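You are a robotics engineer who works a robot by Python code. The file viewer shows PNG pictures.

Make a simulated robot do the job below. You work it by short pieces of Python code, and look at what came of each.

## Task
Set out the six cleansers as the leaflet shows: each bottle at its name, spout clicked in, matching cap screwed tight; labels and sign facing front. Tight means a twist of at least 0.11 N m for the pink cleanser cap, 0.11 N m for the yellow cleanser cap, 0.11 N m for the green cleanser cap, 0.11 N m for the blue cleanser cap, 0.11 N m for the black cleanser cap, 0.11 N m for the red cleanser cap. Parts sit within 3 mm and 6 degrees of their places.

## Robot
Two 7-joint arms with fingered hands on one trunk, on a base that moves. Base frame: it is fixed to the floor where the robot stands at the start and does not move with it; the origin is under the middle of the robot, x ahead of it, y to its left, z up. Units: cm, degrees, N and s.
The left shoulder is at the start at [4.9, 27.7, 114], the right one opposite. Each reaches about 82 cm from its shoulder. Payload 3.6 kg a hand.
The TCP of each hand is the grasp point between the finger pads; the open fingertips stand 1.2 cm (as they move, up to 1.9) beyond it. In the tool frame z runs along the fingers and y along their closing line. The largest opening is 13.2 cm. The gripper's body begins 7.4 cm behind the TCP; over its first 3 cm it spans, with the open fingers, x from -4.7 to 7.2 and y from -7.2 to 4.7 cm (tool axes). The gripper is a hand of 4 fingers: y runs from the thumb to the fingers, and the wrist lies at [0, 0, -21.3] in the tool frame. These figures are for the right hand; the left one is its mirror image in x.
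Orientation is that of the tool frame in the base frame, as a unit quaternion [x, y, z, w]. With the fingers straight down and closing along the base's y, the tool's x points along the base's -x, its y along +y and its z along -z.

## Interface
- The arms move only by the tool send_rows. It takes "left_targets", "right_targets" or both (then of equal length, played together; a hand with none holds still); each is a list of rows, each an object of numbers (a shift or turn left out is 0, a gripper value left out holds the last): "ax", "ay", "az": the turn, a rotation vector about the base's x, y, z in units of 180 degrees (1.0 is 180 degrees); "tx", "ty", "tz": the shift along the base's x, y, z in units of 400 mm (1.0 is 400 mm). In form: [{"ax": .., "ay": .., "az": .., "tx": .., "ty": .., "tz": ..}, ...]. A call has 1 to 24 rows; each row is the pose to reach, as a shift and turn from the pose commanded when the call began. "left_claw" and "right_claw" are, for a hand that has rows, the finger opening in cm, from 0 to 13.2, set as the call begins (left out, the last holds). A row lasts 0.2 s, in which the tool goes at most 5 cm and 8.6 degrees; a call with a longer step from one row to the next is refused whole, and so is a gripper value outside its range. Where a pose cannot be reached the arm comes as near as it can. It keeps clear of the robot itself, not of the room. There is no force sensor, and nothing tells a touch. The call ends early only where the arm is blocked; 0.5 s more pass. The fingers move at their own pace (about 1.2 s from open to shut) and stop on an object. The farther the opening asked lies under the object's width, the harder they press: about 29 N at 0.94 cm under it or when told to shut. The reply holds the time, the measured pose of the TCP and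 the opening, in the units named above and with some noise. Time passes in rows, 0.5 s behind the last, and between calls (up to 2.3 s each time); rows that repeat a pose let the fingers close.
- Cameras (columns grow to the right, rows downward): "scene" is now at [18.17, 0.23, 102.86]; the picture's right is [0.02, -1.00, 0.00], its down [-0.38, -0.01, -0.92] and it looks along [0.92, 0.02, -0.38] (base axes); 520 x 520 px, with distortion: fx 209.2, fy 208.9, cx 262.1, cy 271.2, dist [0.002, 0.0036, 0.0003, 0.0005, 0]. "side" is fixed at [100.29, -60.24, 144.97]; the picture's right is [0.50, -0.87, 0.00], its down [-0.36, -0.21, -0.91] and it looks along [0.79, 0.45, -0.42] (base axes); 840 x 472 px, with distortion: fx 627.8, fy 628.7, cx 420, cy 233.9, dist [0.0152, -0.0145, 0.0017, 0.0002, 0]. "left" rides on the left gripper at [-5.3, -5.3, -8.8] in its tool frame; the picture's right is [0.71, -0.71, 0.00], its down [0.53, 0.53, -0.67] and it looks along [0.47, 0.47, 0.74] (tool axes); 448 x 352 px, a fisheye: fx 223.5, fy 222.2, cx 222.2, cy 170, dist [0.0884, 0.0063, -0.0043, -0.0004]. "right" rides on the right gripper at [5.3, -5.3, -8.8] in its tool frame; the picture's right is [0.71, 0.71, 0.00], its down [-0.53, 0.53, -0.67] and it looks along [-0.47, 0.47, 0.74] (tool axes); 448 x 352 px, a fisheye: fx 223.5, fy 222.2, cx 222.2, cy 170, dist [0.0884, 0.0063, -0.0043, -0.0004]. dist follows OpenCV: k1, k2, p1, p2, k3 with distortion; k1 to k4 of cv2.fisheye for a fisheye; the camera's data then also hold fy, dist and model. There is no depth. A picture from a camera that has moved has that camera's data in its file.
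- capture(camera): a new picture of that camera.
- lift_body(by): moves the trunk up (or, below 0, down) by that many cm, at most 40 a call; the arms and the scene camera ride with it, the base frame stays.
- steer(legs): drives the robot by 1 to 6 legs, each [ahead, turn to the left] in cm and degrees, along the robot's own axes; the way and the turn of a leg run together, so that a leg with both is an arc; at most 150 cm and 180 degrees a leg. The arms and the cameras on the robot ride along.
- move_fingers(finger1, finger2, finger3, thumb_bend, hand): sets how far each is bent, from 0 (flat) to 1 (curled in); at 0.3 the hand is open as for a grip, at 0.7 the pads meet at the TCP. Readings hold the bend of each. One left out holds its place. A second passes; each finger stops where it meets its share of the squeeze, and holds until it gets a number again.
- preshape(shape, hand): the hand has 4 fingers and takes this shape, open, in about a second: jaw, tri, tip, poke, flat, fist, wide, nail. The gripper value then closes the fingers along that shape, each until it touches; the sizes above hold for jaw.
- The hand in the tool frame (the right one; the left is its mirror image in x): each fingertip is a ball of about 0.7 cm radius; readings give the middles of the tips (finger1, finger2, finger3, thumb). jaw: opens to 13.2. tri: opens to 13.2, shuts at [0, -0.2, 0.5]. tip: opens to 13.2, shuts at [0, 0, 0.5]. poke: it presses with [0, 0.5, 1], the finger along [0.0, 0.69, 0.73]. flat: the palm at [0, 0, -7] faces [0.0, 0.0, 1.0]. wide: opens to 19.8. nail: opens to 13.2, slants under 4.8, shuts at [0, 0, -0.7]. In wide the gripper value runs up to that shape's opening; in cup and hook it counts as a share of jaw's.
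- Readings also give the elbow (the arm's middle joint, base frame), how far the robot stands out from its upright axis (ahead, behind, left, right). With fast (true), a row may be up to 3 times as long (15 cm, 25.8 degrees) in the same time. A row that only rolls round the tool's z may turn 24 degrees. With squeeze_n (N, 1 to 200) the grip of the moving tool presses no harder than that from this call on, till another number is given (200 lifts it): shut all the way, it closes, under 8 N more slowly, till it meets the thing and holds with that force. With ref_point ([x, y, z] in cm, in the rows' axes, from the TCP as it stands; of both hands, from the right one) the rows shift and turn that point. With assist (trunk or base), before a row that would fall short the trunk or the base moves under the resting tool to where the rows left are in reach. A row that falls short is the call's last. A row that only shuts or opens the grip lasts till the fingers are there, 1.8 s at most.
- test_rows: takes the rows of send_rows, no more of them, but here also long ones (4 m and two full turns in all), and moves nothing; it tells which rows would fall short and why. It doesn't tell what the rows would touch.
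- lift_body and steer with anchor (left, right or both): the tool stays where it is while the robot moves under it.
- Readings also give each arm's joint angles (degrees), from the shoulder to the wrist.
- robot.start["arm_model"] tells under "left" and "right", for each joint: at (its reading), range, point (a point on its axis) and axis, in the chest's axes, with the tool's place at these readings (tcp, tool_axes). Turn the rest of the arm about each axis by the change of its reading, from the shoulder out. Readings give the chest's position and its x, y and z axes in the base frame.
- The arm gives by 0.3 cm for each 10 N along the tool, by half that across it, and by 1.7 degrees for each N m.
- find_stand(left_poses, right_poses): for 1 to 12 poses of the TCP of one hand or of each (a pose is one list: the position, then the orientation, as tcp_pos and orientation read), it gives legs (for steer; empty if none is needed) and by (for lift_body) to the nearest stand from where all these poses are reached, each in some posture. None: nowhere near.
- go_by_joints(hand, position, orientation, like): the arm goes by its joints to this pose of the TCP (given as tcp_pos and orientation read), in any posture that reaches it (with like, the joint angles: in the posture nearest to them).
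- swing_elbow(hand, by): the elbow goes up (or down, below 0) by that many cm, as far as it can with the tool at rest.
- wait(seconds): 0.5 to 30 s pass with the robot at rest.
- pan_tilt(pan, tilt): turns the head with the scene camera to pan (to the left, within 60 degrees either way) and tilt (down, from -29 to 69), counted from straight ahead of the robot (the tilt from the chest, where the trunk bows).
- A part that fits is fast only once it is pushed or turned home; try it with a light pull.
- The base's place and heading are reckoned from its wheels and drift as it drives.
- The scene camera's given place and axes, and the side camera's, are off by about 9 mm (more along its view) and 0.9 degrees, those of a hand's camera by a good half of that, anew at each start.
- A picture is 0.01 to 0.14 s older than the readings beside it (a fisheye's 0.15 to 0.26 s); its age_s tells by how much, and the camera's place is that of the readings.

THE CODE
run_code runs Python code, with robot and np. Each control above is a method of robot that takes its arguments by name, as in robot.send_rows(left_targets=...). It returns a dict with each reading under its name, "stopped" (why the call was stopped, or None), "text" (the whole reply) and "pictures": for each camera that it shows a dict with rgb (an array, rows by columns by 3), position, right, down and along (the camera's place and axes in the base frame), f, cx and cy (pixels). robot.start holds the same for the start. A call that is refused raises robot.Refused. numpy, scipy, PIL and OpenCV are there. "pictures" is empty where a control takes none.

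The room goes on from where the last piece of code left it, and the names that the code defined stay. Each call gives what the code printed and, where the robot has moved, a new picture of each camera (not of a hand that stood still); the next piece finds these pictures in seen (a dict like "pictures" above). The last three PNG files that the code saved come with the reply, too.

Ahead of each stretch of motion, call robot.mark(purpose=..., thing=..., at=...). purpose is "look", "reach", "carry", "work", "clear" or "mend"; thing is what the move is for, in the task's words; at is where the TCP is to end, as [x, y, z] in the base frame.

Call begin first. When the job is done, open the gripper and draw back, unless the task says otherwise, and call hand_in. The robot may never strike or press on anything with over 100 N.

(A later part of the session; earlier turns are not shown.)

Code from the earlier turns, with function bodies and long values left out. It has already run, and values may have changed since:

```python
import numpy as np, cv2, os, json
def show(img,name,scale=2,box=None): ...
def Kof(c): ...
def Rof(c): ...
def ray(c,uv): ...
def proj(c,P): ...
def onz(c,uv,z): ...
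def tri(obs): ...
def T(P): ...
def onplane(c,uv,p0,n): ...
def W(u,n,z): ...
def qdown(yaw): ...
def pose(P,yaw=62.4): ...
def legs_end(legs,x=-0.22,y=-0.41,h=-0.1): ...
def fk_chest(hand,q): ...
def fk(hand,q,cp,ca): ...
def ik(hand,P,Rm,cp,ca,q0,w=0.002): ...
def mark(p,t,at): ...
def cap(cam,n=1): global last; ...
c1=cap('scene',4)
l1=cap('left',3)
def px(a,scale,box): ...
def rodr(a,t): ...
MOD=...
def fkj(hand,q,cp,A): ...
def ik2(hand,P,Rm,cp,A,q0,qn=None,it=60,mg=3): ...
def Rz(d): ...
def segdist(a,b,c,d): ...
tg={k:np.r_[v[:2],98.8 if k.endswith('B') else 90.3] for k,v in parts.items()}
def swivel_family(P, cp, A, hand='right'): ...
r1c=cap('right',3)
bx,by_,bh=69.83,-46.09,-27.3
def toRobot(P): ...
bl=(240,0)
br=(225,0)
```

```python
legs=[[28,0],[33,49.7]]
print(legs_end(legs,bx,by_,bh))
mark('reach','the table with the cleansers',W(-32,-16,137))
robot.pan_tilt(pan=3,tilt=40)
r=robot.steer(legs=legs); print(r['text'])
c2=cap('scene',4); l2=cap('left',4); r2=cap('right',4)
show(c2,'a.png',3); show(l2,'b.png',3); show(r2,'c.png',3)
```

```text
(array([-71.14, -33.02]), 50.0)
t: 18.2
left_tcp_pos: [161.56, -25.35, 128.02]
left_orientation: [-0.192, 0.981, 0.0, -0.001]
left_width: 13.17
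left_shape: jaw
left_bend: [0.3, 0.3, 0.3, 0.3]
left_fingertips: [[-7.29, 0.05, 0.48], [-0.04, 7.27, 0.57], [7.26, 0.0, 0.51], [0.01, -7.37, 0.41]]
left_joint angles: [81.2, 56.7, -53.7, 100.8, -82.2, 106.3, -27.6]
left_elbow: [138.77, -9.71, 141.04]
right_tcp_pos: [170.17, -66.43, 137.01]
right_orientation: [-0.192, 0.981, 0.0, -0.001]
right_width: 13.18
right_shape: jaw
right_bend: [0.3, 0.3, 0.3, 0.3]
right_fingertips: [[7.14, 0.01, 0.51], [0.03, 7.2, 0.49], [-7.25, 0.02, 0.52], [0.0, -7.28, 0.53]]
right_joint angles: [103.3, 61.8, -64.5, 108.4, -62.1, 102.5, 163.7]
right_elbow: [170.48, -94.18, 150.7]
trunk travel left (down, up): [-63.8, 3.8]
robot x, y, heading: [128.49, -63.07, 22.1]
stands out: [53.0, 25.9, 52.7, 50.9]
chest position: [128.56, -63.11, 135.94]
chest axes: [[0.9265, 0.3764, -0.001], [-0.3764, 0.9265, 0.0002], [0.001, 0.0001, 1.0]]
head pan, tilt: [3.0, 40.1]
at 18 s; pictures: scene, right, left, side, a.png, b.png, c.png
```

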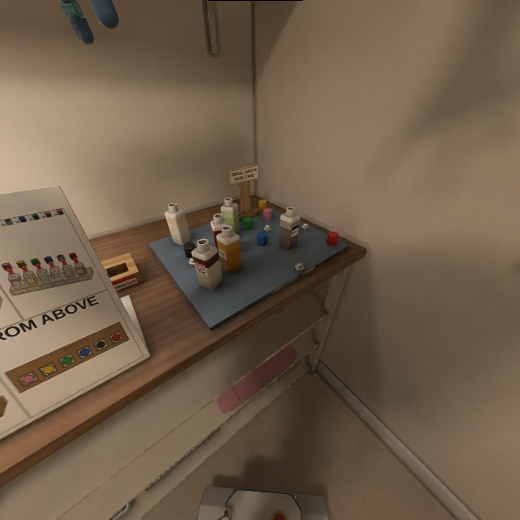

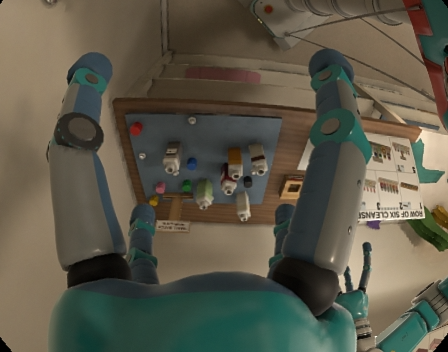

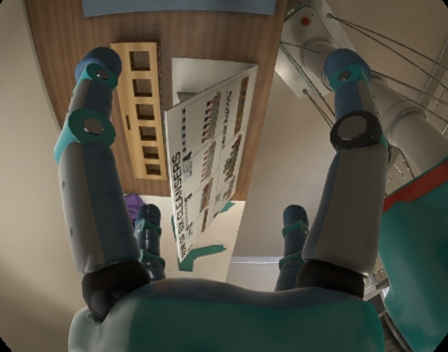

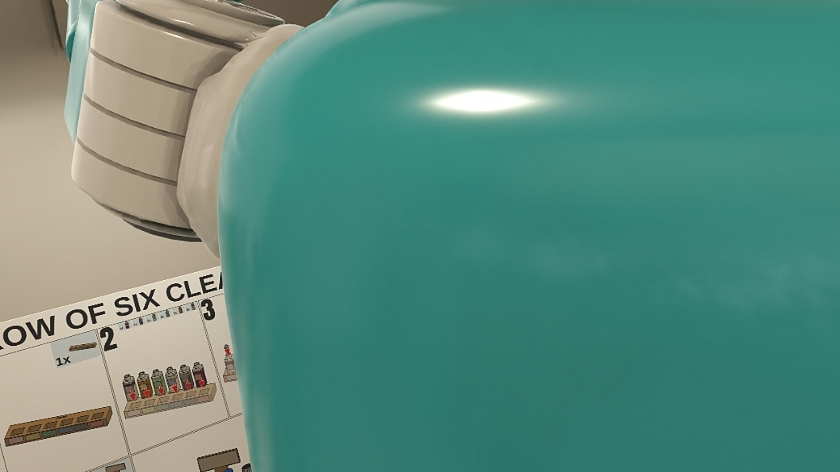

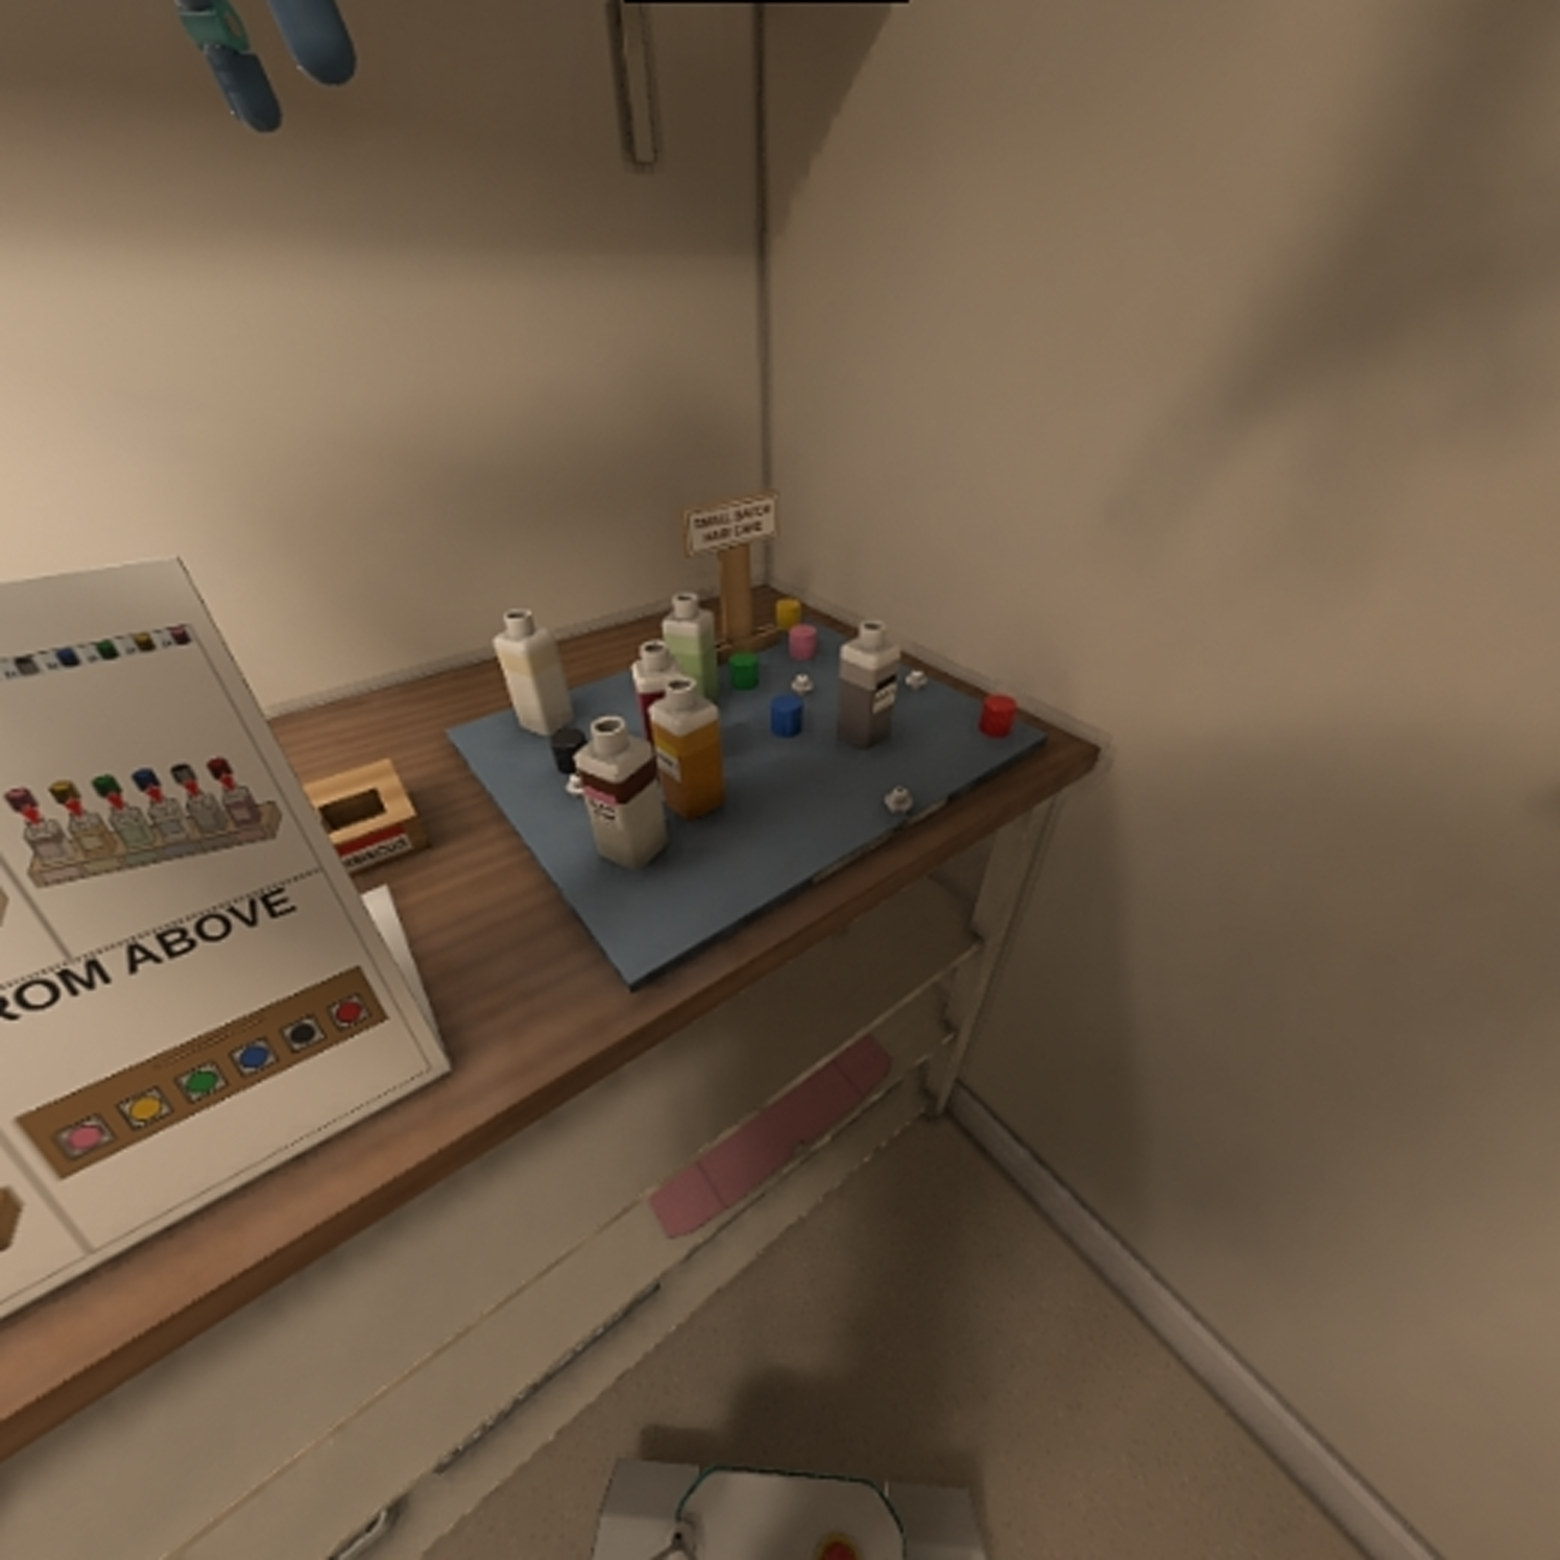

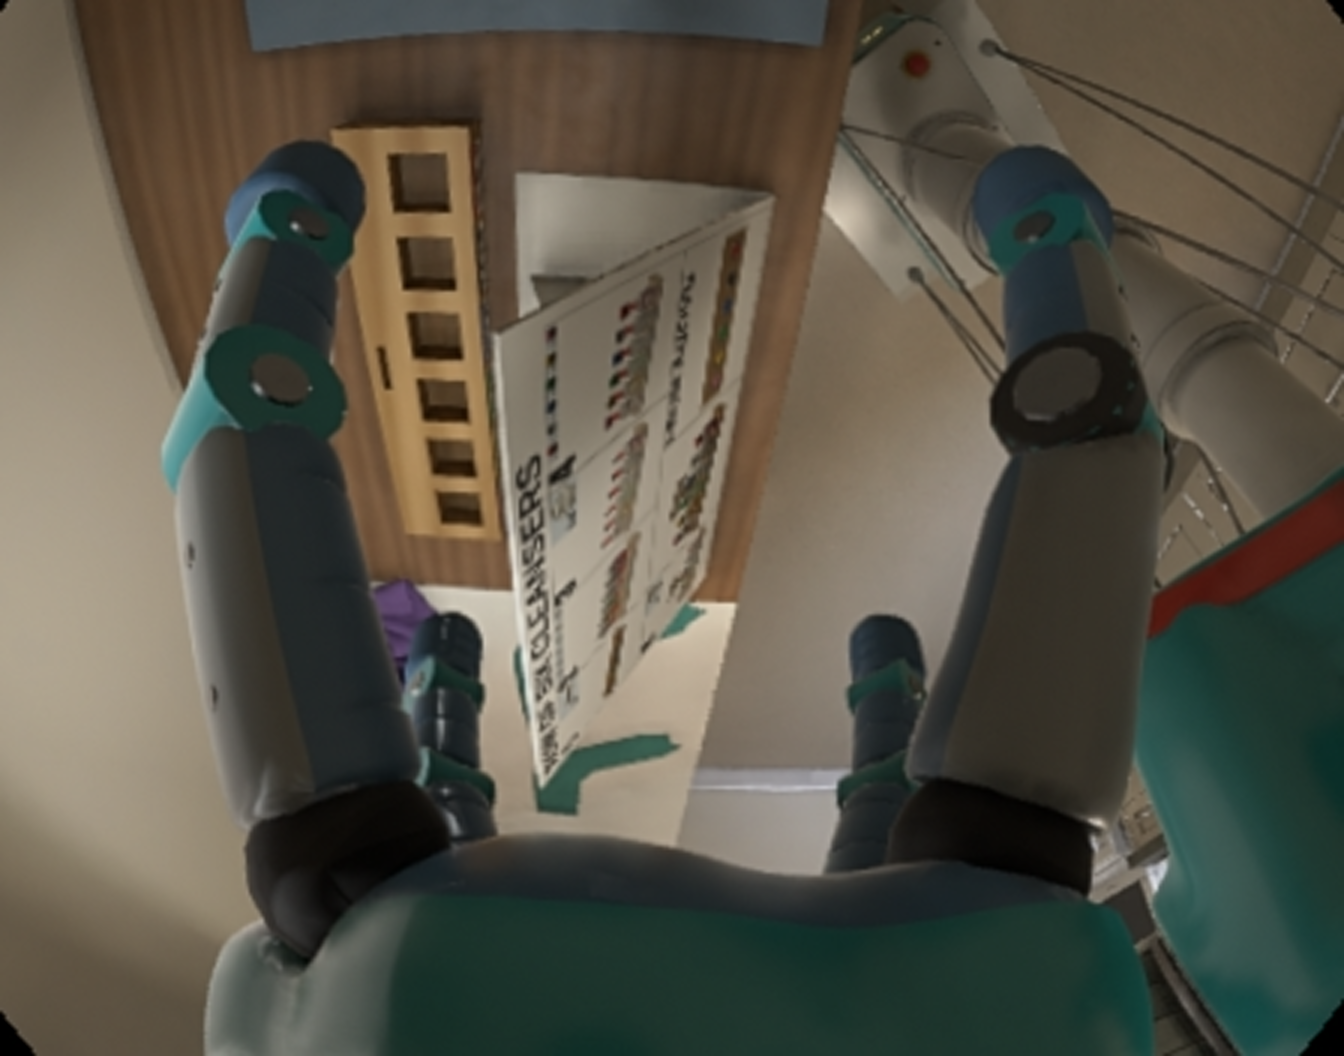

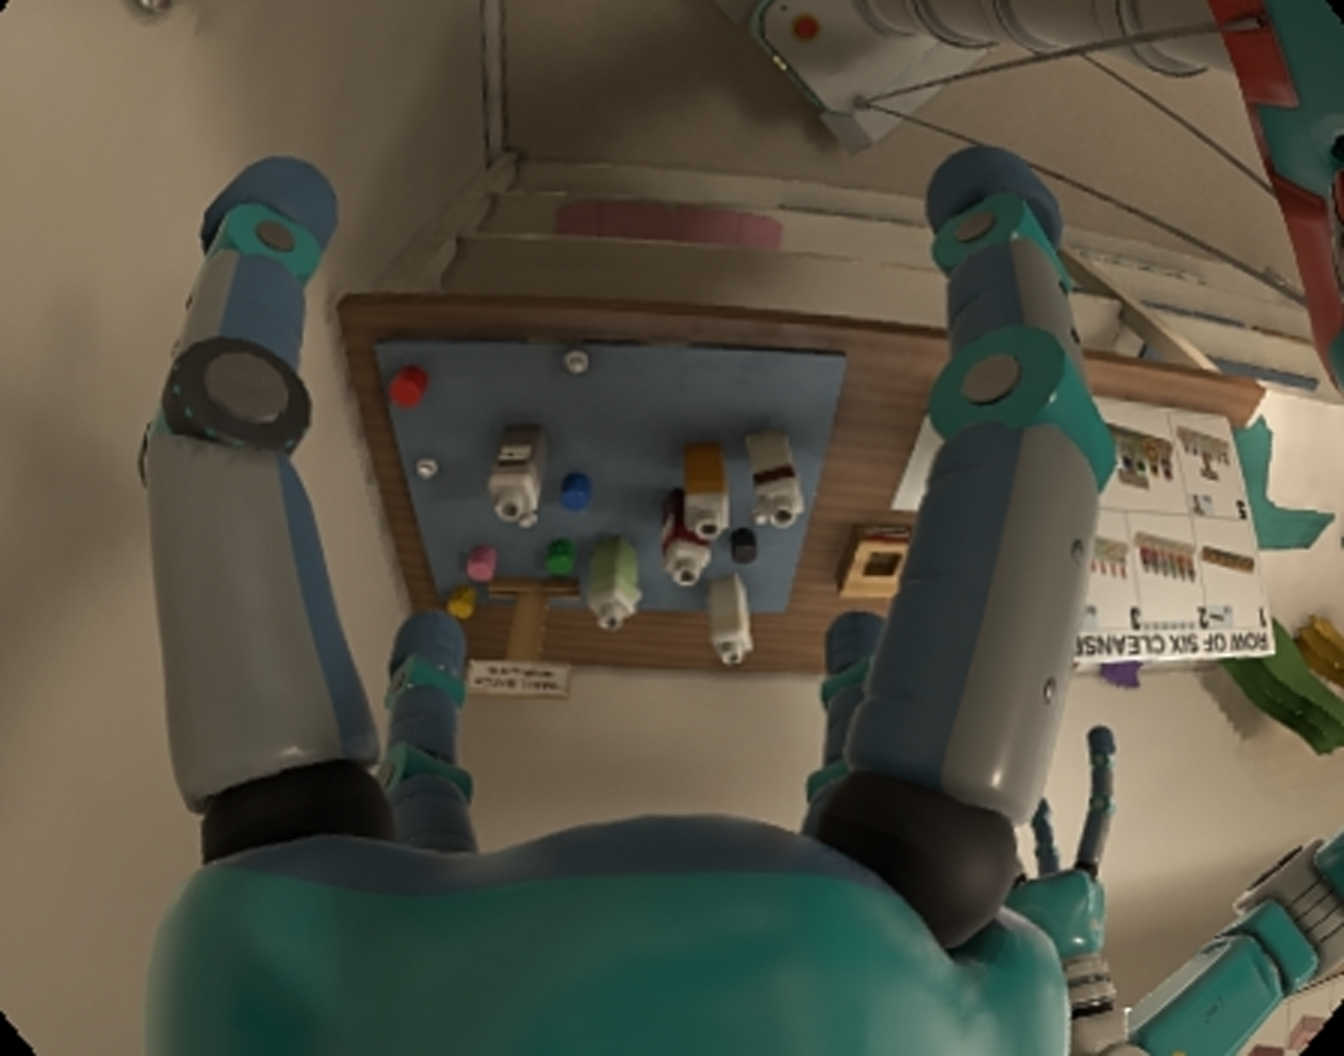

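```python
p3=lambda a:px(a,3,(0,0))
print('robot',T([128.49,-63.07,0]))
F={'rackBR':((390,761),(332,129),(840,596)),'rackFR':((416,817),(470,126),(856,541)),'matFL':((632,984),(822,44),(845,354)),'matBL':((446,734),(253,50),(786,612)),
'leafTR':((180,557),(497,334),None),'leafBR':((451,1070),(774,197),None),'footR':((387,886),(516,173),(893,508)),'matFR':((1046,735),None,(377,345)),'corner':((1099,748),None,(339,306)),
'pinkB':((608,726),None,(785,515)),'yelB':((680,684),None,(708,525)),'redB':((654,648),None,(686,572)),'grnB':((685,598),None,(611,619)),'bluB':((517,615),None,(733,654)),'blkB':((872,627),None,(513,510)),
'redC':((999,703),None,(405,392)),'yelC':((789,605),None,(459,609)),'pinkC':((803,633),None,(480,570)),'s6':((898,797),None,(576,363)),'s5':((916,678),None,(426,468))}
G={}
for n,(a,b,c) in F.items():
    o=[(cc,p3(x)) for cc,x in ((c2,a),(l2,b),(r2,c)) if x]
    P,e=tri(o); G[n]=P; print(n,T(P),e)
show(l2,'a.png',8,(100,30,190,190))
show(c2,'b.png',8,(95,155,345,300))
show(r2,'c.png',8,(115,105,310,240))
```

```text
robot [-68.23 -34.62   0.  ]
rackBR [-57.19  36.85  90.51] [4.5, 1.2, 2.3]
rackFR [-57.08  27.3   90.19] [5.8, 1.8, 3.4]
matFL [-50.13   4.52  87.06] [4.4, 1.9, 3.1]
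matBL [-51.63  43.54  87.84] [3.4, 1.2, 1.8]
leafTR [-61.3   20.27 113.7 ] [6.2, 5.2]
leafBR [-61.78   5.91  87.63] [2.5, 1.8]
footR [-61.29  24.67  86.92] [4.8, 0.7, 2.3]
matFR [-2.61  6.08 87.97] [0.9, 0.9]
corner [ 1.18  2.15 87.01] [0.6, 0.5]
pinkB [-44.13  16.21  99.29] [4.4, 3.1]
yelB [-36.99  18.24  99.33] [4.5, 3.6]
redB [-35.61  25.02  99.38] [4.4, 3.5]
grnB [-28.02  32.96  99.61] [3.5, 2.9]
bluB [-42.65  38.49  99.65] [4.4, 3.1]
blkB [-18.2   16.89  99.83] [2.3, 2.2]
redC [-6.04  9.95 90.98] [1.8, 1.8]
yelC [-7.39 43.41 90.9 ] [1.6, 1.6]
pinkC [-11.1   35.69  90.69] [1.8, 1.7]
s6 [-22.92   7.13  88.62] [2.0, 1.8]
s5 [-6.08 21.15 89.09] [1.7, 1.7]
at 18 s; pictures: a.png, b.png, c.png
```

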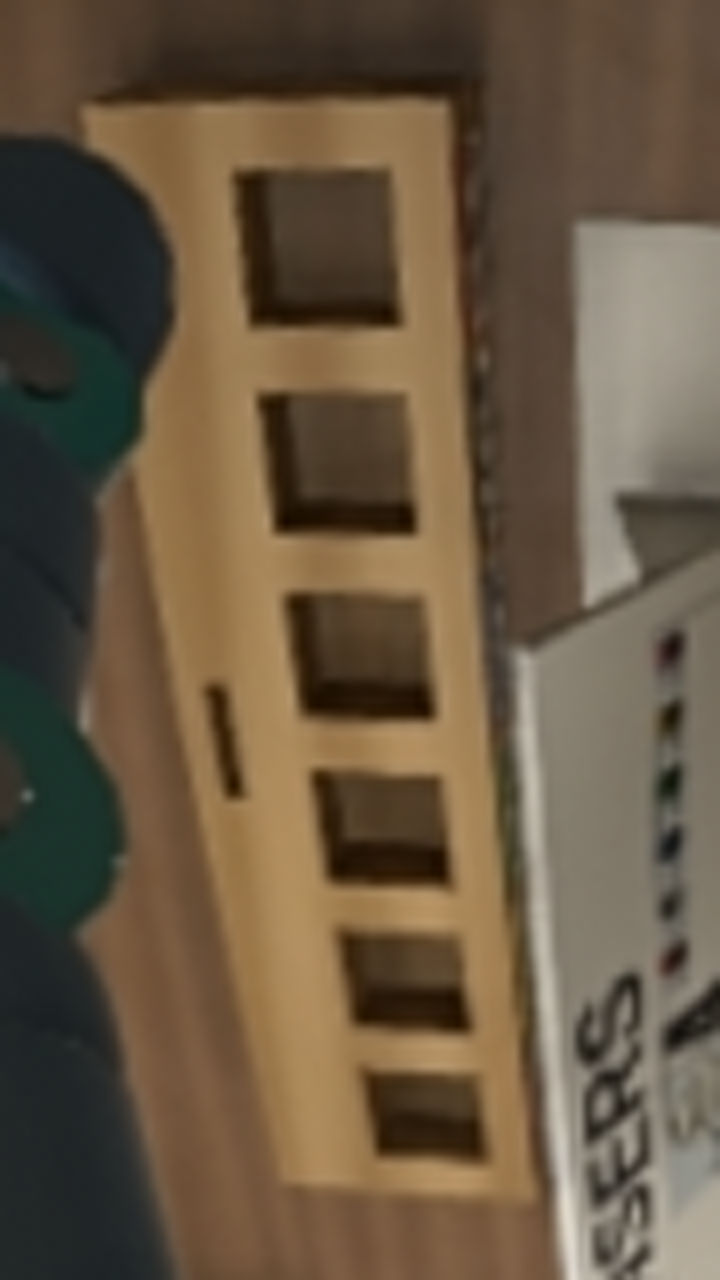

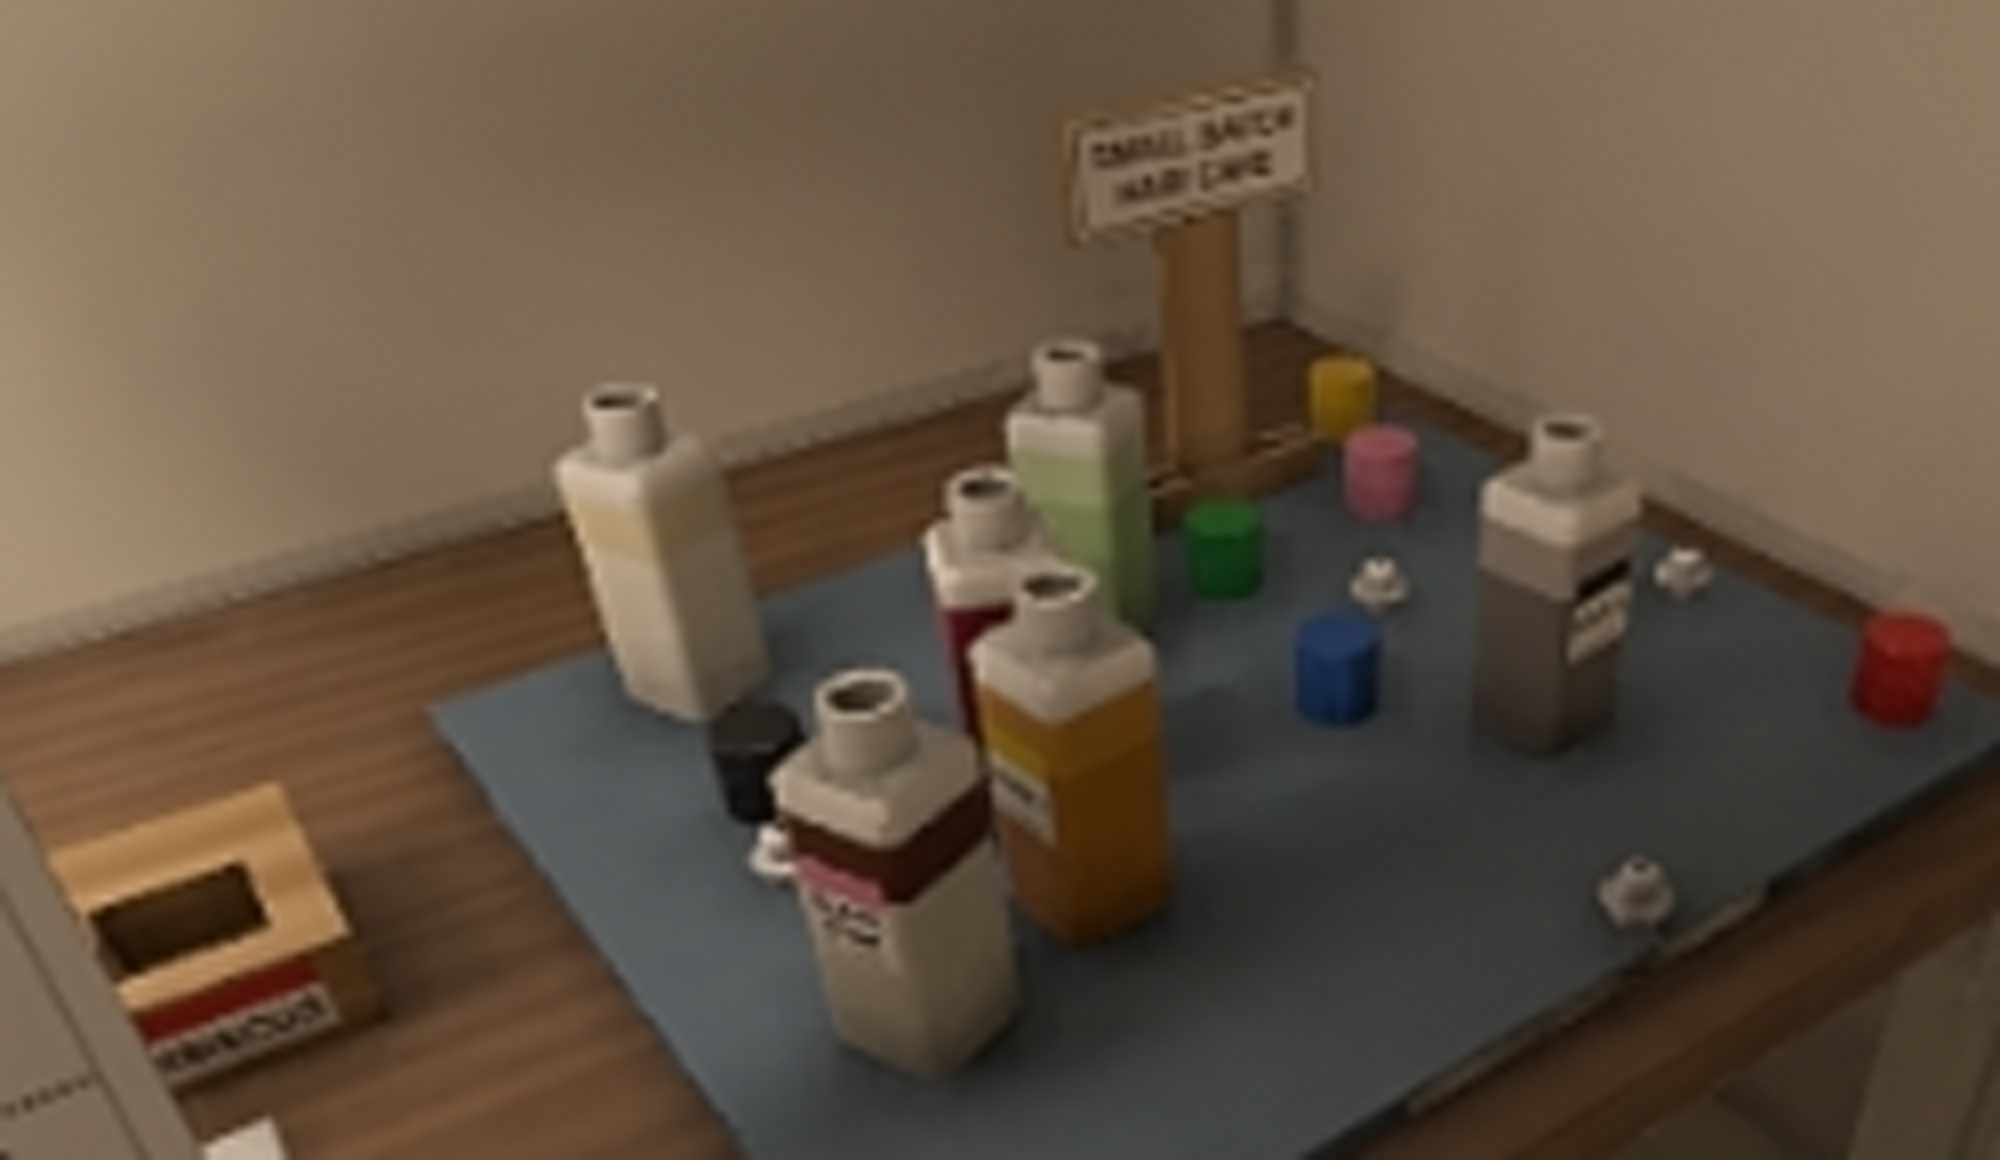

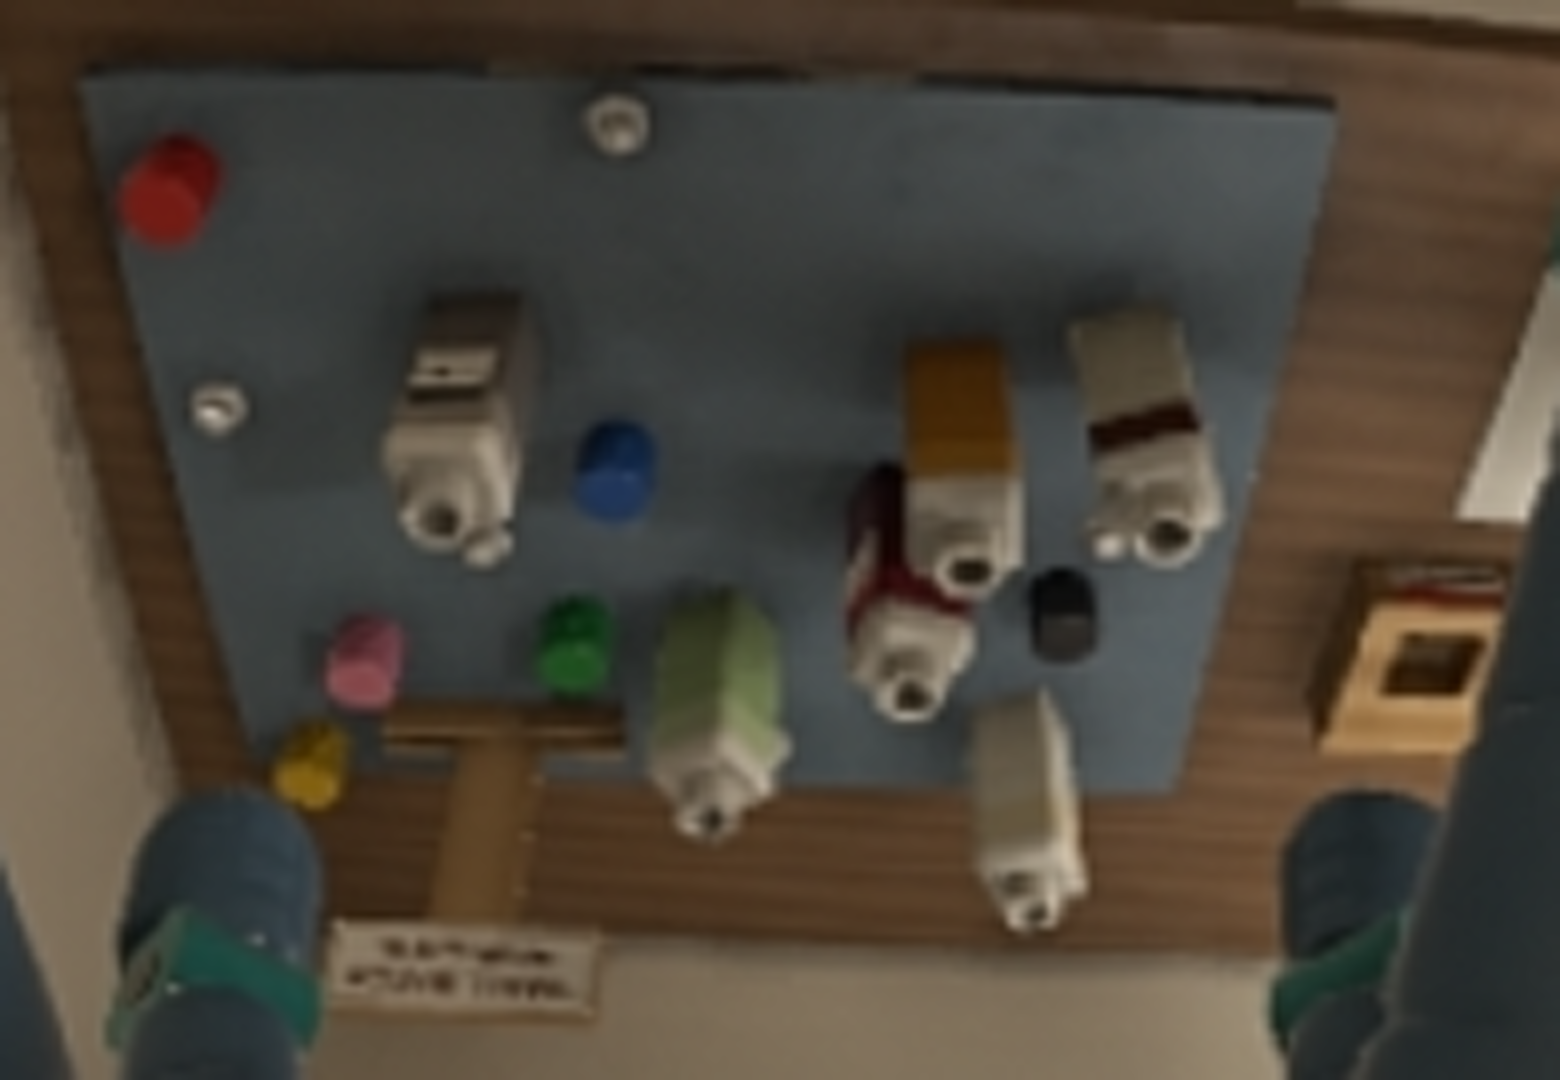

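```python
bl=(100,30)
pk_px=[[(233,171),(394,168),(404,325),(248,325)],[(256,394),(411,393),(418,536),(273,535)],[(283,595),(428,594),(438,721),(300,718)],[(310,770),(444,775),(455,888),(328,882)],[(336,930),(461,934),(472,1032),(354,1026)],[(361,1070),(478,1074),(489,1162),(377,1156)]]
for p in pk_px:
    X=T(onz(l2,px(p,8,bl),90.3)); print(X.mean(0),np.linalg.norm(np.roll(X,-1,0)-X,axis=1))
print(T(onz(l2,px([(82,105),(450,99),(531,1200),(283,1183)],8,bl),90.3)))
print(T(onz(l2,px([(203,686),(224,686),(246,800),(226,799)],8,bl),90.3)))
# table front edge
print(T(onz(l2,p3([(850,60),(822,210),(785,400),(737,600)]),87.2)))
print('low shelf',T(onz(r2,p3([(520,160),(700,172),(900,198)]),6)), T(onz(c2,p3([(930,1110),(700,1310),(430,1550)]),6)))
```

```text
[-61.09  30.73  90.3 ] [4.3  4.19 4.33 4.17]
[-67.22  30.78  90.3 ] [4.38 4.22 4.28 4.21]
[-73.25  30.77  90.3 ] [4.36 4.19 4.32 4.1 ]
[-79.29  30.79  90.3 ] [4.27 4.21 4.22 4.2 ]
[-85.31  30.81  90.3 ] [4.24 4.14 4.16 4.07]
[-91.39  30.84  90.3 ] [4.22 4.22 4.2  4.14]
[[-57.16  36.8   90.3 ]
 [-57.22  27.03  90.3 ]
 [-95.27  27.37  90.3 ]
 [-95.24  36.88  90.3 ]]
[[-74.34  35.9   90.3 ]
 [-74.32  35.22  90.3 ]
 [-78.38  35.18  90.3 ]
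 [-78.37  35.85  90.3 ]]
[[ -51.12    2.15   87.2 ]
 [ -62.04    2.09   87.2 ]
 [ -79.01    1.82   87.2 ]
 [-105.86    1.96   87.2 ]]
low shelf [[ -1.92   6.19   6.  ]
 [-38.26   6.48   6.  ]
 [-80.55   6.61   6.  ]] [[ -3.57   5.63   6.  ]
 [-53.29   5.93   6.  ]
 [-91.16   6.02   6.  ]]
at 18 s; pictures: none, as the robot has not moved
```

```python
tg={k:np.r_[T(G[k])[:2],98.8 if k.endswith('B') else 90.0] for k in G if k[-1] in 'BC' or k in('s5','s6')}
tg['s1']=np.array([-45,25,89.5]); tg['s3']=np.array([-31,40,89.5]); tg['sign']=np.array([-15.5,42,103]); tg['r1']=np.array([-91.4,30.8,98.8]); tg['r6']=np.array([-61.1,30.8,98.8]); tg['r1hi']=np.array([-91.4,30.8,108])
for phi,uc,nc,zc in [(135,-66,-30,126),(135,-66,-30,134),(128,-68,-30,128)]:
    cp=np.array([uc,nc,zc]); A=Rz(phi); print('==',phi,uc,nc,zc,'sh',A@[4.9,-27.7,0]+cp)
    for k in ('pinkB','yelB','blkB','yelC','pinkC','redC','s1','s5','s6','sign','r1','r6'):
        f=swivel_family(tg[k],cp,A); ok=[x for x in f if x[1]<0.2 and x[0][0]>30]
        if ok: print(k,len(ok),ok[0][0][:6].round(),ok[0][2][3].round(),'|',ok[-1][0][:6].round(),ok[-1][2][3].round())
        else: b=min(f,key=lambda x:x[1]); print(k,'NO',round(b[1],1),b[0].round())
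```

```text
== 135 -66 -30 126 sh [-49.88  -6.95 126.  ]
pinkB 2 [ 110.  137. -140.  140. -106.   71.] [-20.   4. 130.] | [  89.  130. -125.  141. -103.   59.] [-22.   6. 135.]
yelB 3 [  87.  140. -125.  132.  -97.   59.] [-20.   1. 135.] | [ 44. 133. -95. 133. -87.  38.] [-25.   5. 143.]
blkB 1 [  60.  144. -125.  108.  -62.   39.] [-22.  -2. 142.] | [  60.  144. -125.  108.  -62.   39.] [-22.  -2. 142.]
yelC NO 26.2 [ 31.  71. -35.  14. 103. -76.   0.]
pinkC 1 [  31.   87. -140.   32.   24.   60.] [-30.  17. 124.] | [  31.   87. -140.   32.   24.   60.] [-30.  17. 124.]
redC NO 0.0 [-24. 108. -95.  87.  53.  36.   0.]
s1 5 [  87.  102. -140.  115.  -97.   34.] [-31.  17. 135.] | [ 33. 105. -80. 116. -97.  41.] [-28.  16. 133.]
s5 NO 0.0 [-37. 105. -65.  68.  17.  39.   0.]
s6 1 [  45.  128. -140.  124. -148.    4.] [-24.   6. 140.] | [  45.  128. -140.  124. -148.    4.] [-24.   6. 140.]
sign 4 [  55.   94. -140.   25.   -3.   74.] [-31.  18. 129.] | [ 35.  97. -95.  26. -29.  76.] [-30.  17. 129.]
r1 10 [  99.   26. -140.   45.  -27.   61.] [-70.  16. 132.] | [  63.   14.   -5.   44. -159.  105.] [-68.  14. 115.]
r6 8 [ 108.   82. -140.  105.  -72.   47.] [-42.  21. 139.] | [ 30.  80. -35. 104. -98.  86.] [-34.  20. 123.]
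== 135 -66 -30 134 sh [-49.88  -6.95 134.  ]
pinkB 4 [  84.  112. -140.  134. -119.   40.] [-27.  13. 143.] | [  40.  112.  -95.  135. -117.   39.] [-27.  13. 143.]
yelB 4 [  82.  123. -140.  126. -107.   37.] [-23.   8. 144.] | [  32.  118.  -95.  127. -105.   27.] [-26.  11. 146.]
blkB 2 [  58.  127. -140.  103.  -45.   20.] [-23.   6. 146.] | [  37.  122. -125.  104.  -19.   16.] [-25.   9. 147.]
yelC NO 31.2 [ 26.  64. -35.  14. 113. -70.   0.]
pinkC NO 5.8 [ 11.  66. -35.  14. -63.  69.   0.]
redC NO 0.0 [-20.  96. -95.  77.  52.  31.   0.]
s1 4 [  73.   86. -140.  105. -103.   19.] [-37.  21. 138.] | [  39.   93.  -95.  106. -105.   33.] [-31.  18. 135.]
s5 NO 0.0 [-36.  88. -50.  55. -10.  37.   0.]
s6 NO 0.0 [-47. 104. -50. 115. -33. -11.   0.]
sign NO 3.9 [ 19.  79. -20.  14. -89.  80.   0.]
r1 9 [  88.   20. -140.   32.  -27.   59.] [-71.  15. 133.] | [  62.   15.  -20.   32. -146.   89.] [-68.  14. 123.]
r6 7 [  96.   73. -140.   99.  -73.   35.] [-46.  23. 143.] | [  33.   77.  -50.   99. -102.   73.] [-36.  20. 129.]
== 128 -68 -30 128 sh [-49.19  -9.08 128.  ]
pinkB 5 [ 103.  118. -140.  135. -104.   56.] [-23.   6. 137.] | [ 42. 115. -80. 136. -99.  49.] [-24.   8. 139.]
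yelB 5 [ 106.  131. -140.  126. -100.   61.] [-19.   0. 134.] | [ 33. 123. -80. 128. -88.  40.] [-24.   5. 142.]
blkB 2 [  67.  135. -125.  105.  -68.   41.] [-20.  -3. 141.] | [  41.  130. -110.  105.  -50.   31.] [-23.   1. 144.]
yelC NO 23.6 [  53.   71.   10.   14. -151.   69.    0.]
pinkC NO 3.1 [ 24.  70. -50.  14. -63.  75.   0.]
redC 1 [  31.  106. -140.   81.   36.   31.] [-23.   8. 135.] | [  31.  106. -140.   81.   36.   31.] [-23.   8. 135.]
s1 5 [  86.   89. -140.  108.  -91.   30.] [-33.  17. 136.] | [ 38.  95. -80. 109. -98.  47.] [-27.  14. 131.]
s5 1 [  38.   98. -140.   60.   21.   42.] [-25.  11. 131.] | [  38.   98. -140.   60.   21.   42.] [-25.  11. 131.]
s6 2 [  56.  123. -140.  120. -112.   10.] [-21.   2. 140.] | [  37.  120. -125.  121. -124.    6.] [-23.   4. 140.]
sign NO 6.5 [ 47.  76. -65.  14. -68.  87.   0.]
r1 9 [  92.   14. -140.   24.  -24.   69.] [-70.  13. 128.] | [  73.   10.  -20.   24. -146.   91.] [-69.  12. 122.]
r6 8 [ 105.   70. -140.   98.  -64.   42.] [-44.  19. 141.] | [  35.   67.  -35.   97. -106.   92.] [-35.  17. 120.]
at 18 s; pictures: none, as the robot has not moved
```

```python
mark('reach','the table with the cleansers',W(-78,10,137))
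r=robot.steer(legs=[[4.8,40],[0,43.3]]); print(r['text'])
print(T(list(r['robot x, y, heading'][:2])+[0]),r['robot x, y, heading'][2]+27.6)
r=robot.pan_tilt(pan=-60,tilt=25)
for i in range(4):
    c=robot.capture(camera='right'); p=c['pictures']['right']; print(p['position'],np.round(p['along']*100,2),np.round(p['right']*100,2),p['age_s'])
print(c.keys())
r3=cap('right',4); show(r3,'a.png',3)
```

```text
t: 24.5
left_tcp_pos: [106.5, -20.74, 127.78]
left_orientation: [0.774, -0.633, 0.001, 0.001]
left_width: 13.17
left_shape: jaw
left_bend: [0.3, 0.3, 0.3, 0.3]
left_fingertips: [[-7.29, 0.05, 0.48], [-0.04, 7.27, 0.57], [7.26, 0.0, 0.51], [0.01, -7.37, 0.41]]
left_joint angles: [80.9, 57.1, -53.6, 101.1, -82.2, 106.2, -27.7]
left_elbow: [87.03, -40.5, 141.03]
right_tcp_pos: [148.58, -19.73, 136.81]
right_orientation: [0.774, -0.634, 0.002, 0.001]
right_width: 13.18
right_shape: jaw
right_bend: [0.3, 0.3, 0.3, 0.3]
right_fingertips: [[7.14, 0.01, 0.51], [0.03, 7.2, 0.49], [-7.25, 0.02, 0.52], [0.0, -7.28, 0.53]]
right_joint angles: [103.3, 61.5, -64.6, 108.4, -62.2, 102.4, 164.0]
right_elbow: [176.13, -24.86, 150.84]
trunk travel left (down, up): [-63.8, 3.8]
robot x, y, heading: [137.74, -60.18, 101.3]
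stands out: [53.1, 26.1, 53.0, 50.7]
chest position: [137.68, -59.97, 136.05]
chest axes: [[-0.1969, 0.9804, -0.0026], [-0.9804, -0.1969, -0.0002], [-0.0007, 0.0025, 1.0]]
head pan, tilt: [3.1, 40.1]
stopped in leg 2: the robot was blocked; the commanded pose is now the measured one
[-61.38 -27.78   0.  ] 128.9
[154.85 -24.07 145.6 ] [-55.74  36.77 -74.44] [-55.34 -83.29   0.3 ] 0.234
[154.85 -24.07 145.6 ] [-55.74  36.77 -74.44] [-55.34 -83.29   0.3 ] 0.234
[154.85 -24.07 145.6 ] [-55.74  36.77 -74.44] [-55.34 -83.29   0.3 ] 0.234
[154.85 -24.07 145.6 ] [-55.74  36.77 -74.44] [-55.34 -83.29   0.3 ] 0.234
dict_keys(['stopped', 'text', 'taken', 'pictures'])
at 26 s; pictures: scene, right, left, side, a.png
```

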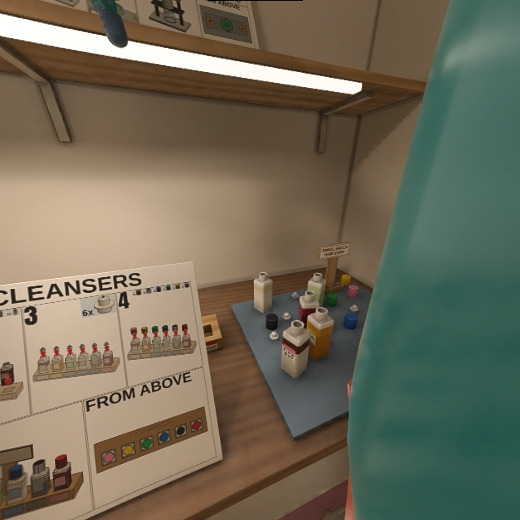

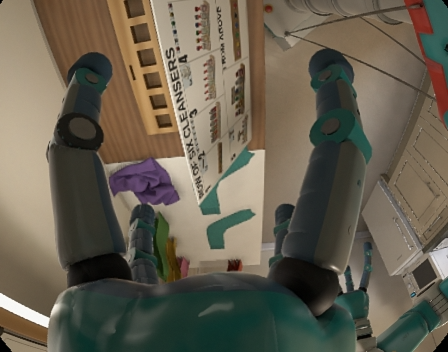

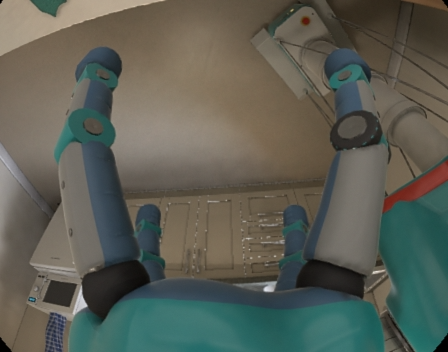

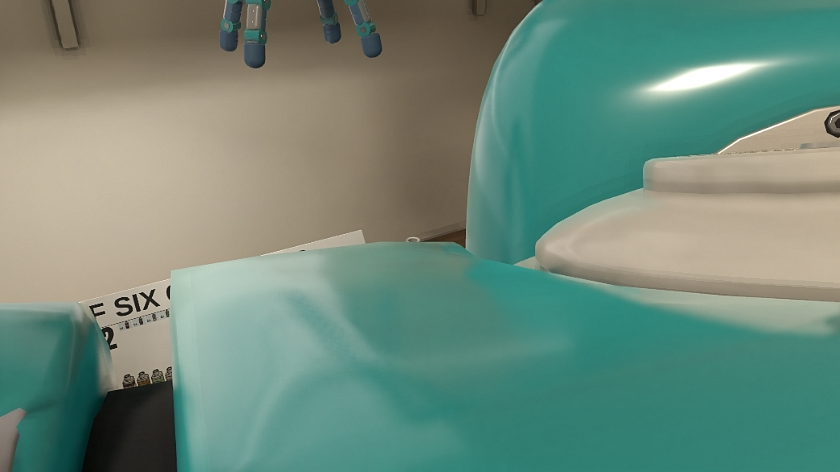

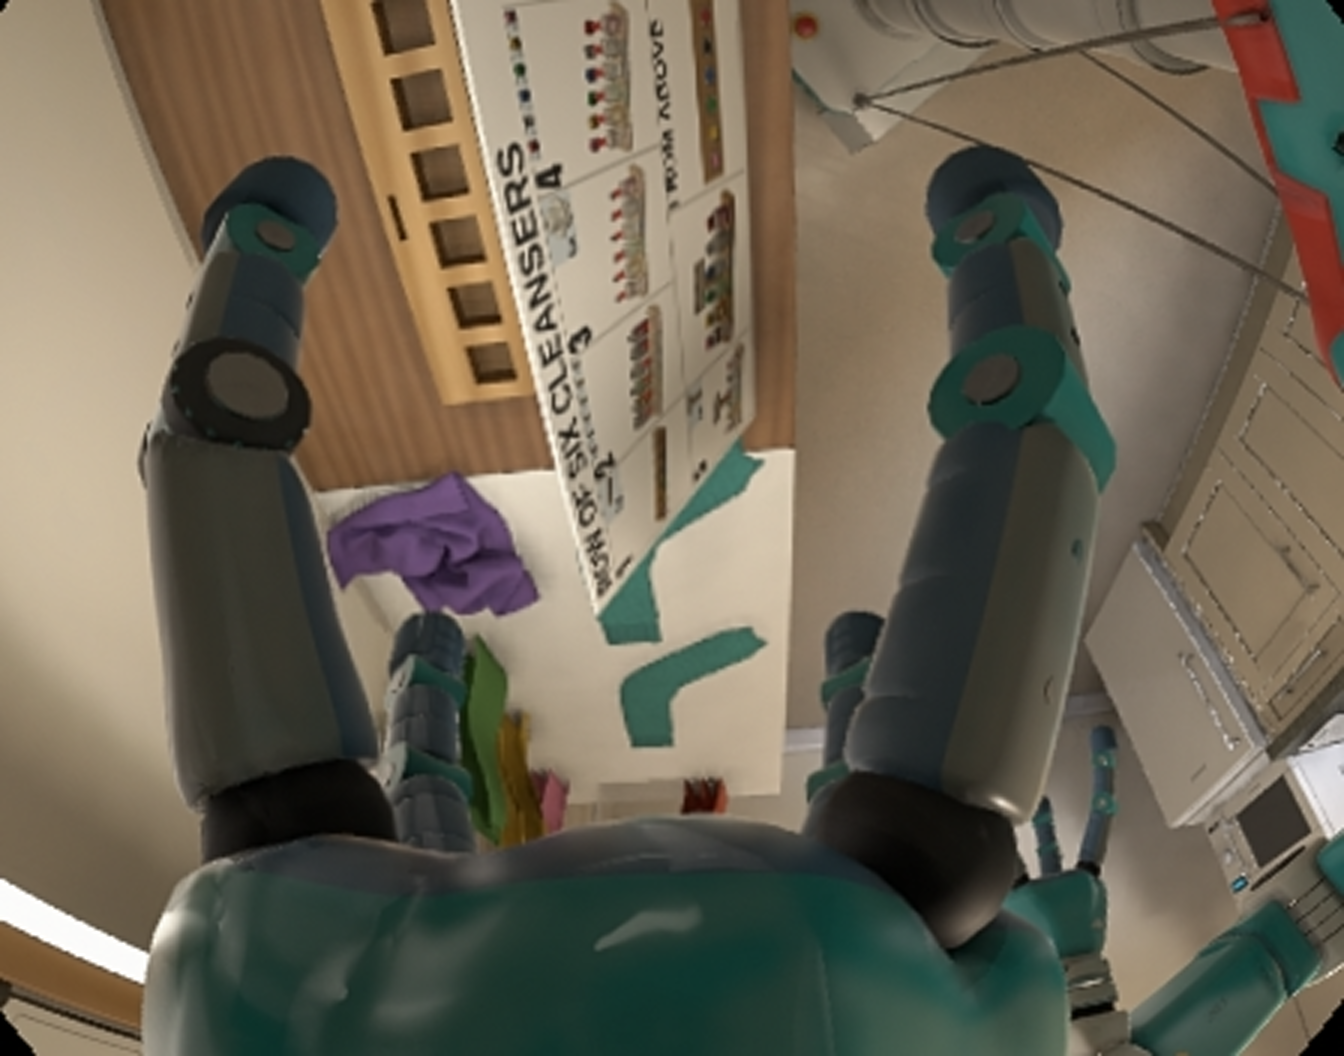

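```python
print(r['text'])
c3=cap('scene',4); l3=cap('left',3)
show(r3,'a.png',8,(100,0,200,150))
show(c3,'b.png',6,(150,220,390,450))
print('edge',T(onz(r3,p3([(793,20),(796,200),(796,440),(780,790)]),87.2)))
print('rack',T(onz(r3,p3([(446,404),(492,362),(474,304),(457,239),(440,172),(421,98),(403,22)]),90.3)))
print('base corner',T(onz(r3,p3((852,152)),8.5)))
bx,by_,bh=r['robot x, y, heading']
print([T(Rz(bh)@np.array([a,b,0])+[bx,by_,0]) for a,b in [(25.2,-21.8),(25.2,21.8),(-25.2,-21.8)]])
```

```text
t: 26.2
left_tcp_pos: [106.62, -20.79, 127.66]
left_orientation: [0.773, -0.634, 0.001, 0.001]
left_width: 13.17
left_shape: jaw
left_bend: [0.3, 0.3, 0.3, 0.3]
left_fingertips: [[-7.29, 0.05, 0.48], [-0.04, 7.27, 0.57], [7.26, 0.0, 0.51], [0.01, -7.37, 0.41]]
left_joint angles: [80.9, 57.1, -53.6, 101.0, -82.2, 106.2, -27.7]
left_elbow: [87.0, -40.38, 140.84]
right_tcp_pos: [148.69, -19.72, 136.81]
right_orientation: [0.774, -0.634, 0.001, 0.001]
right_width: 13.18
right_shape: jaw
right_bend: [0.3, 0.3, 0.3, 0.3]
right_fingertips: [[7.14, 0.01, 0.51], [0.03, 7.2, 0.49], [-7.25, 0.02, 0.52], [0.0, -7.28, 0.53]]
right_joint angles: [103.2, 61.5, -64.7, 108.3, -62.3, 102.3, 163.9]
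right_elbow: [176.13, -24.86, 150.84]
trunk travel left (down, up): [-63.8, 3.8]
robot x, y, heading: [137.74, -60.18, 101.2]
stands out: [53.0, 25.8, 52.9, 50.8]
chest position: [137.7, -60.1, 136.05]
chest axes: [[-0.1962, 0.9806, -0.0015], [-0.9806, -0.1962, 0.0002], [-0.0001, 0.0015, 1.0]]
head pan, tilt: [-59.9, 25.0]
edge [[ -65.21    2.49   87.2 ]
 [ -80.17    2.64   87.2 ]
 [-106.24    2.58   87.2 ]
 [-193.95    2.72   87.2 ]]
rack [[-95.6   37.62  90.3 ]
 [-91.59  31.68  90.3 ]
 [-85.49  31.81  90.3 ]
 [-79.27  31.72  90.3 ]
 [-73.35  31.65  90.3 ]
 [-67.21  31.66  90.3 ]
 [-61.23  31.62  90.3 ]]
base corner [-94.   -21.59   8.5 ]
[array([-60.18,   5.52,   0.  ]), array([-94.16, -21.8 ,   0.  ]), array([-28.6 , -33.76,   0.  ])]
at 26 s; pictures: a.png, b.png
```

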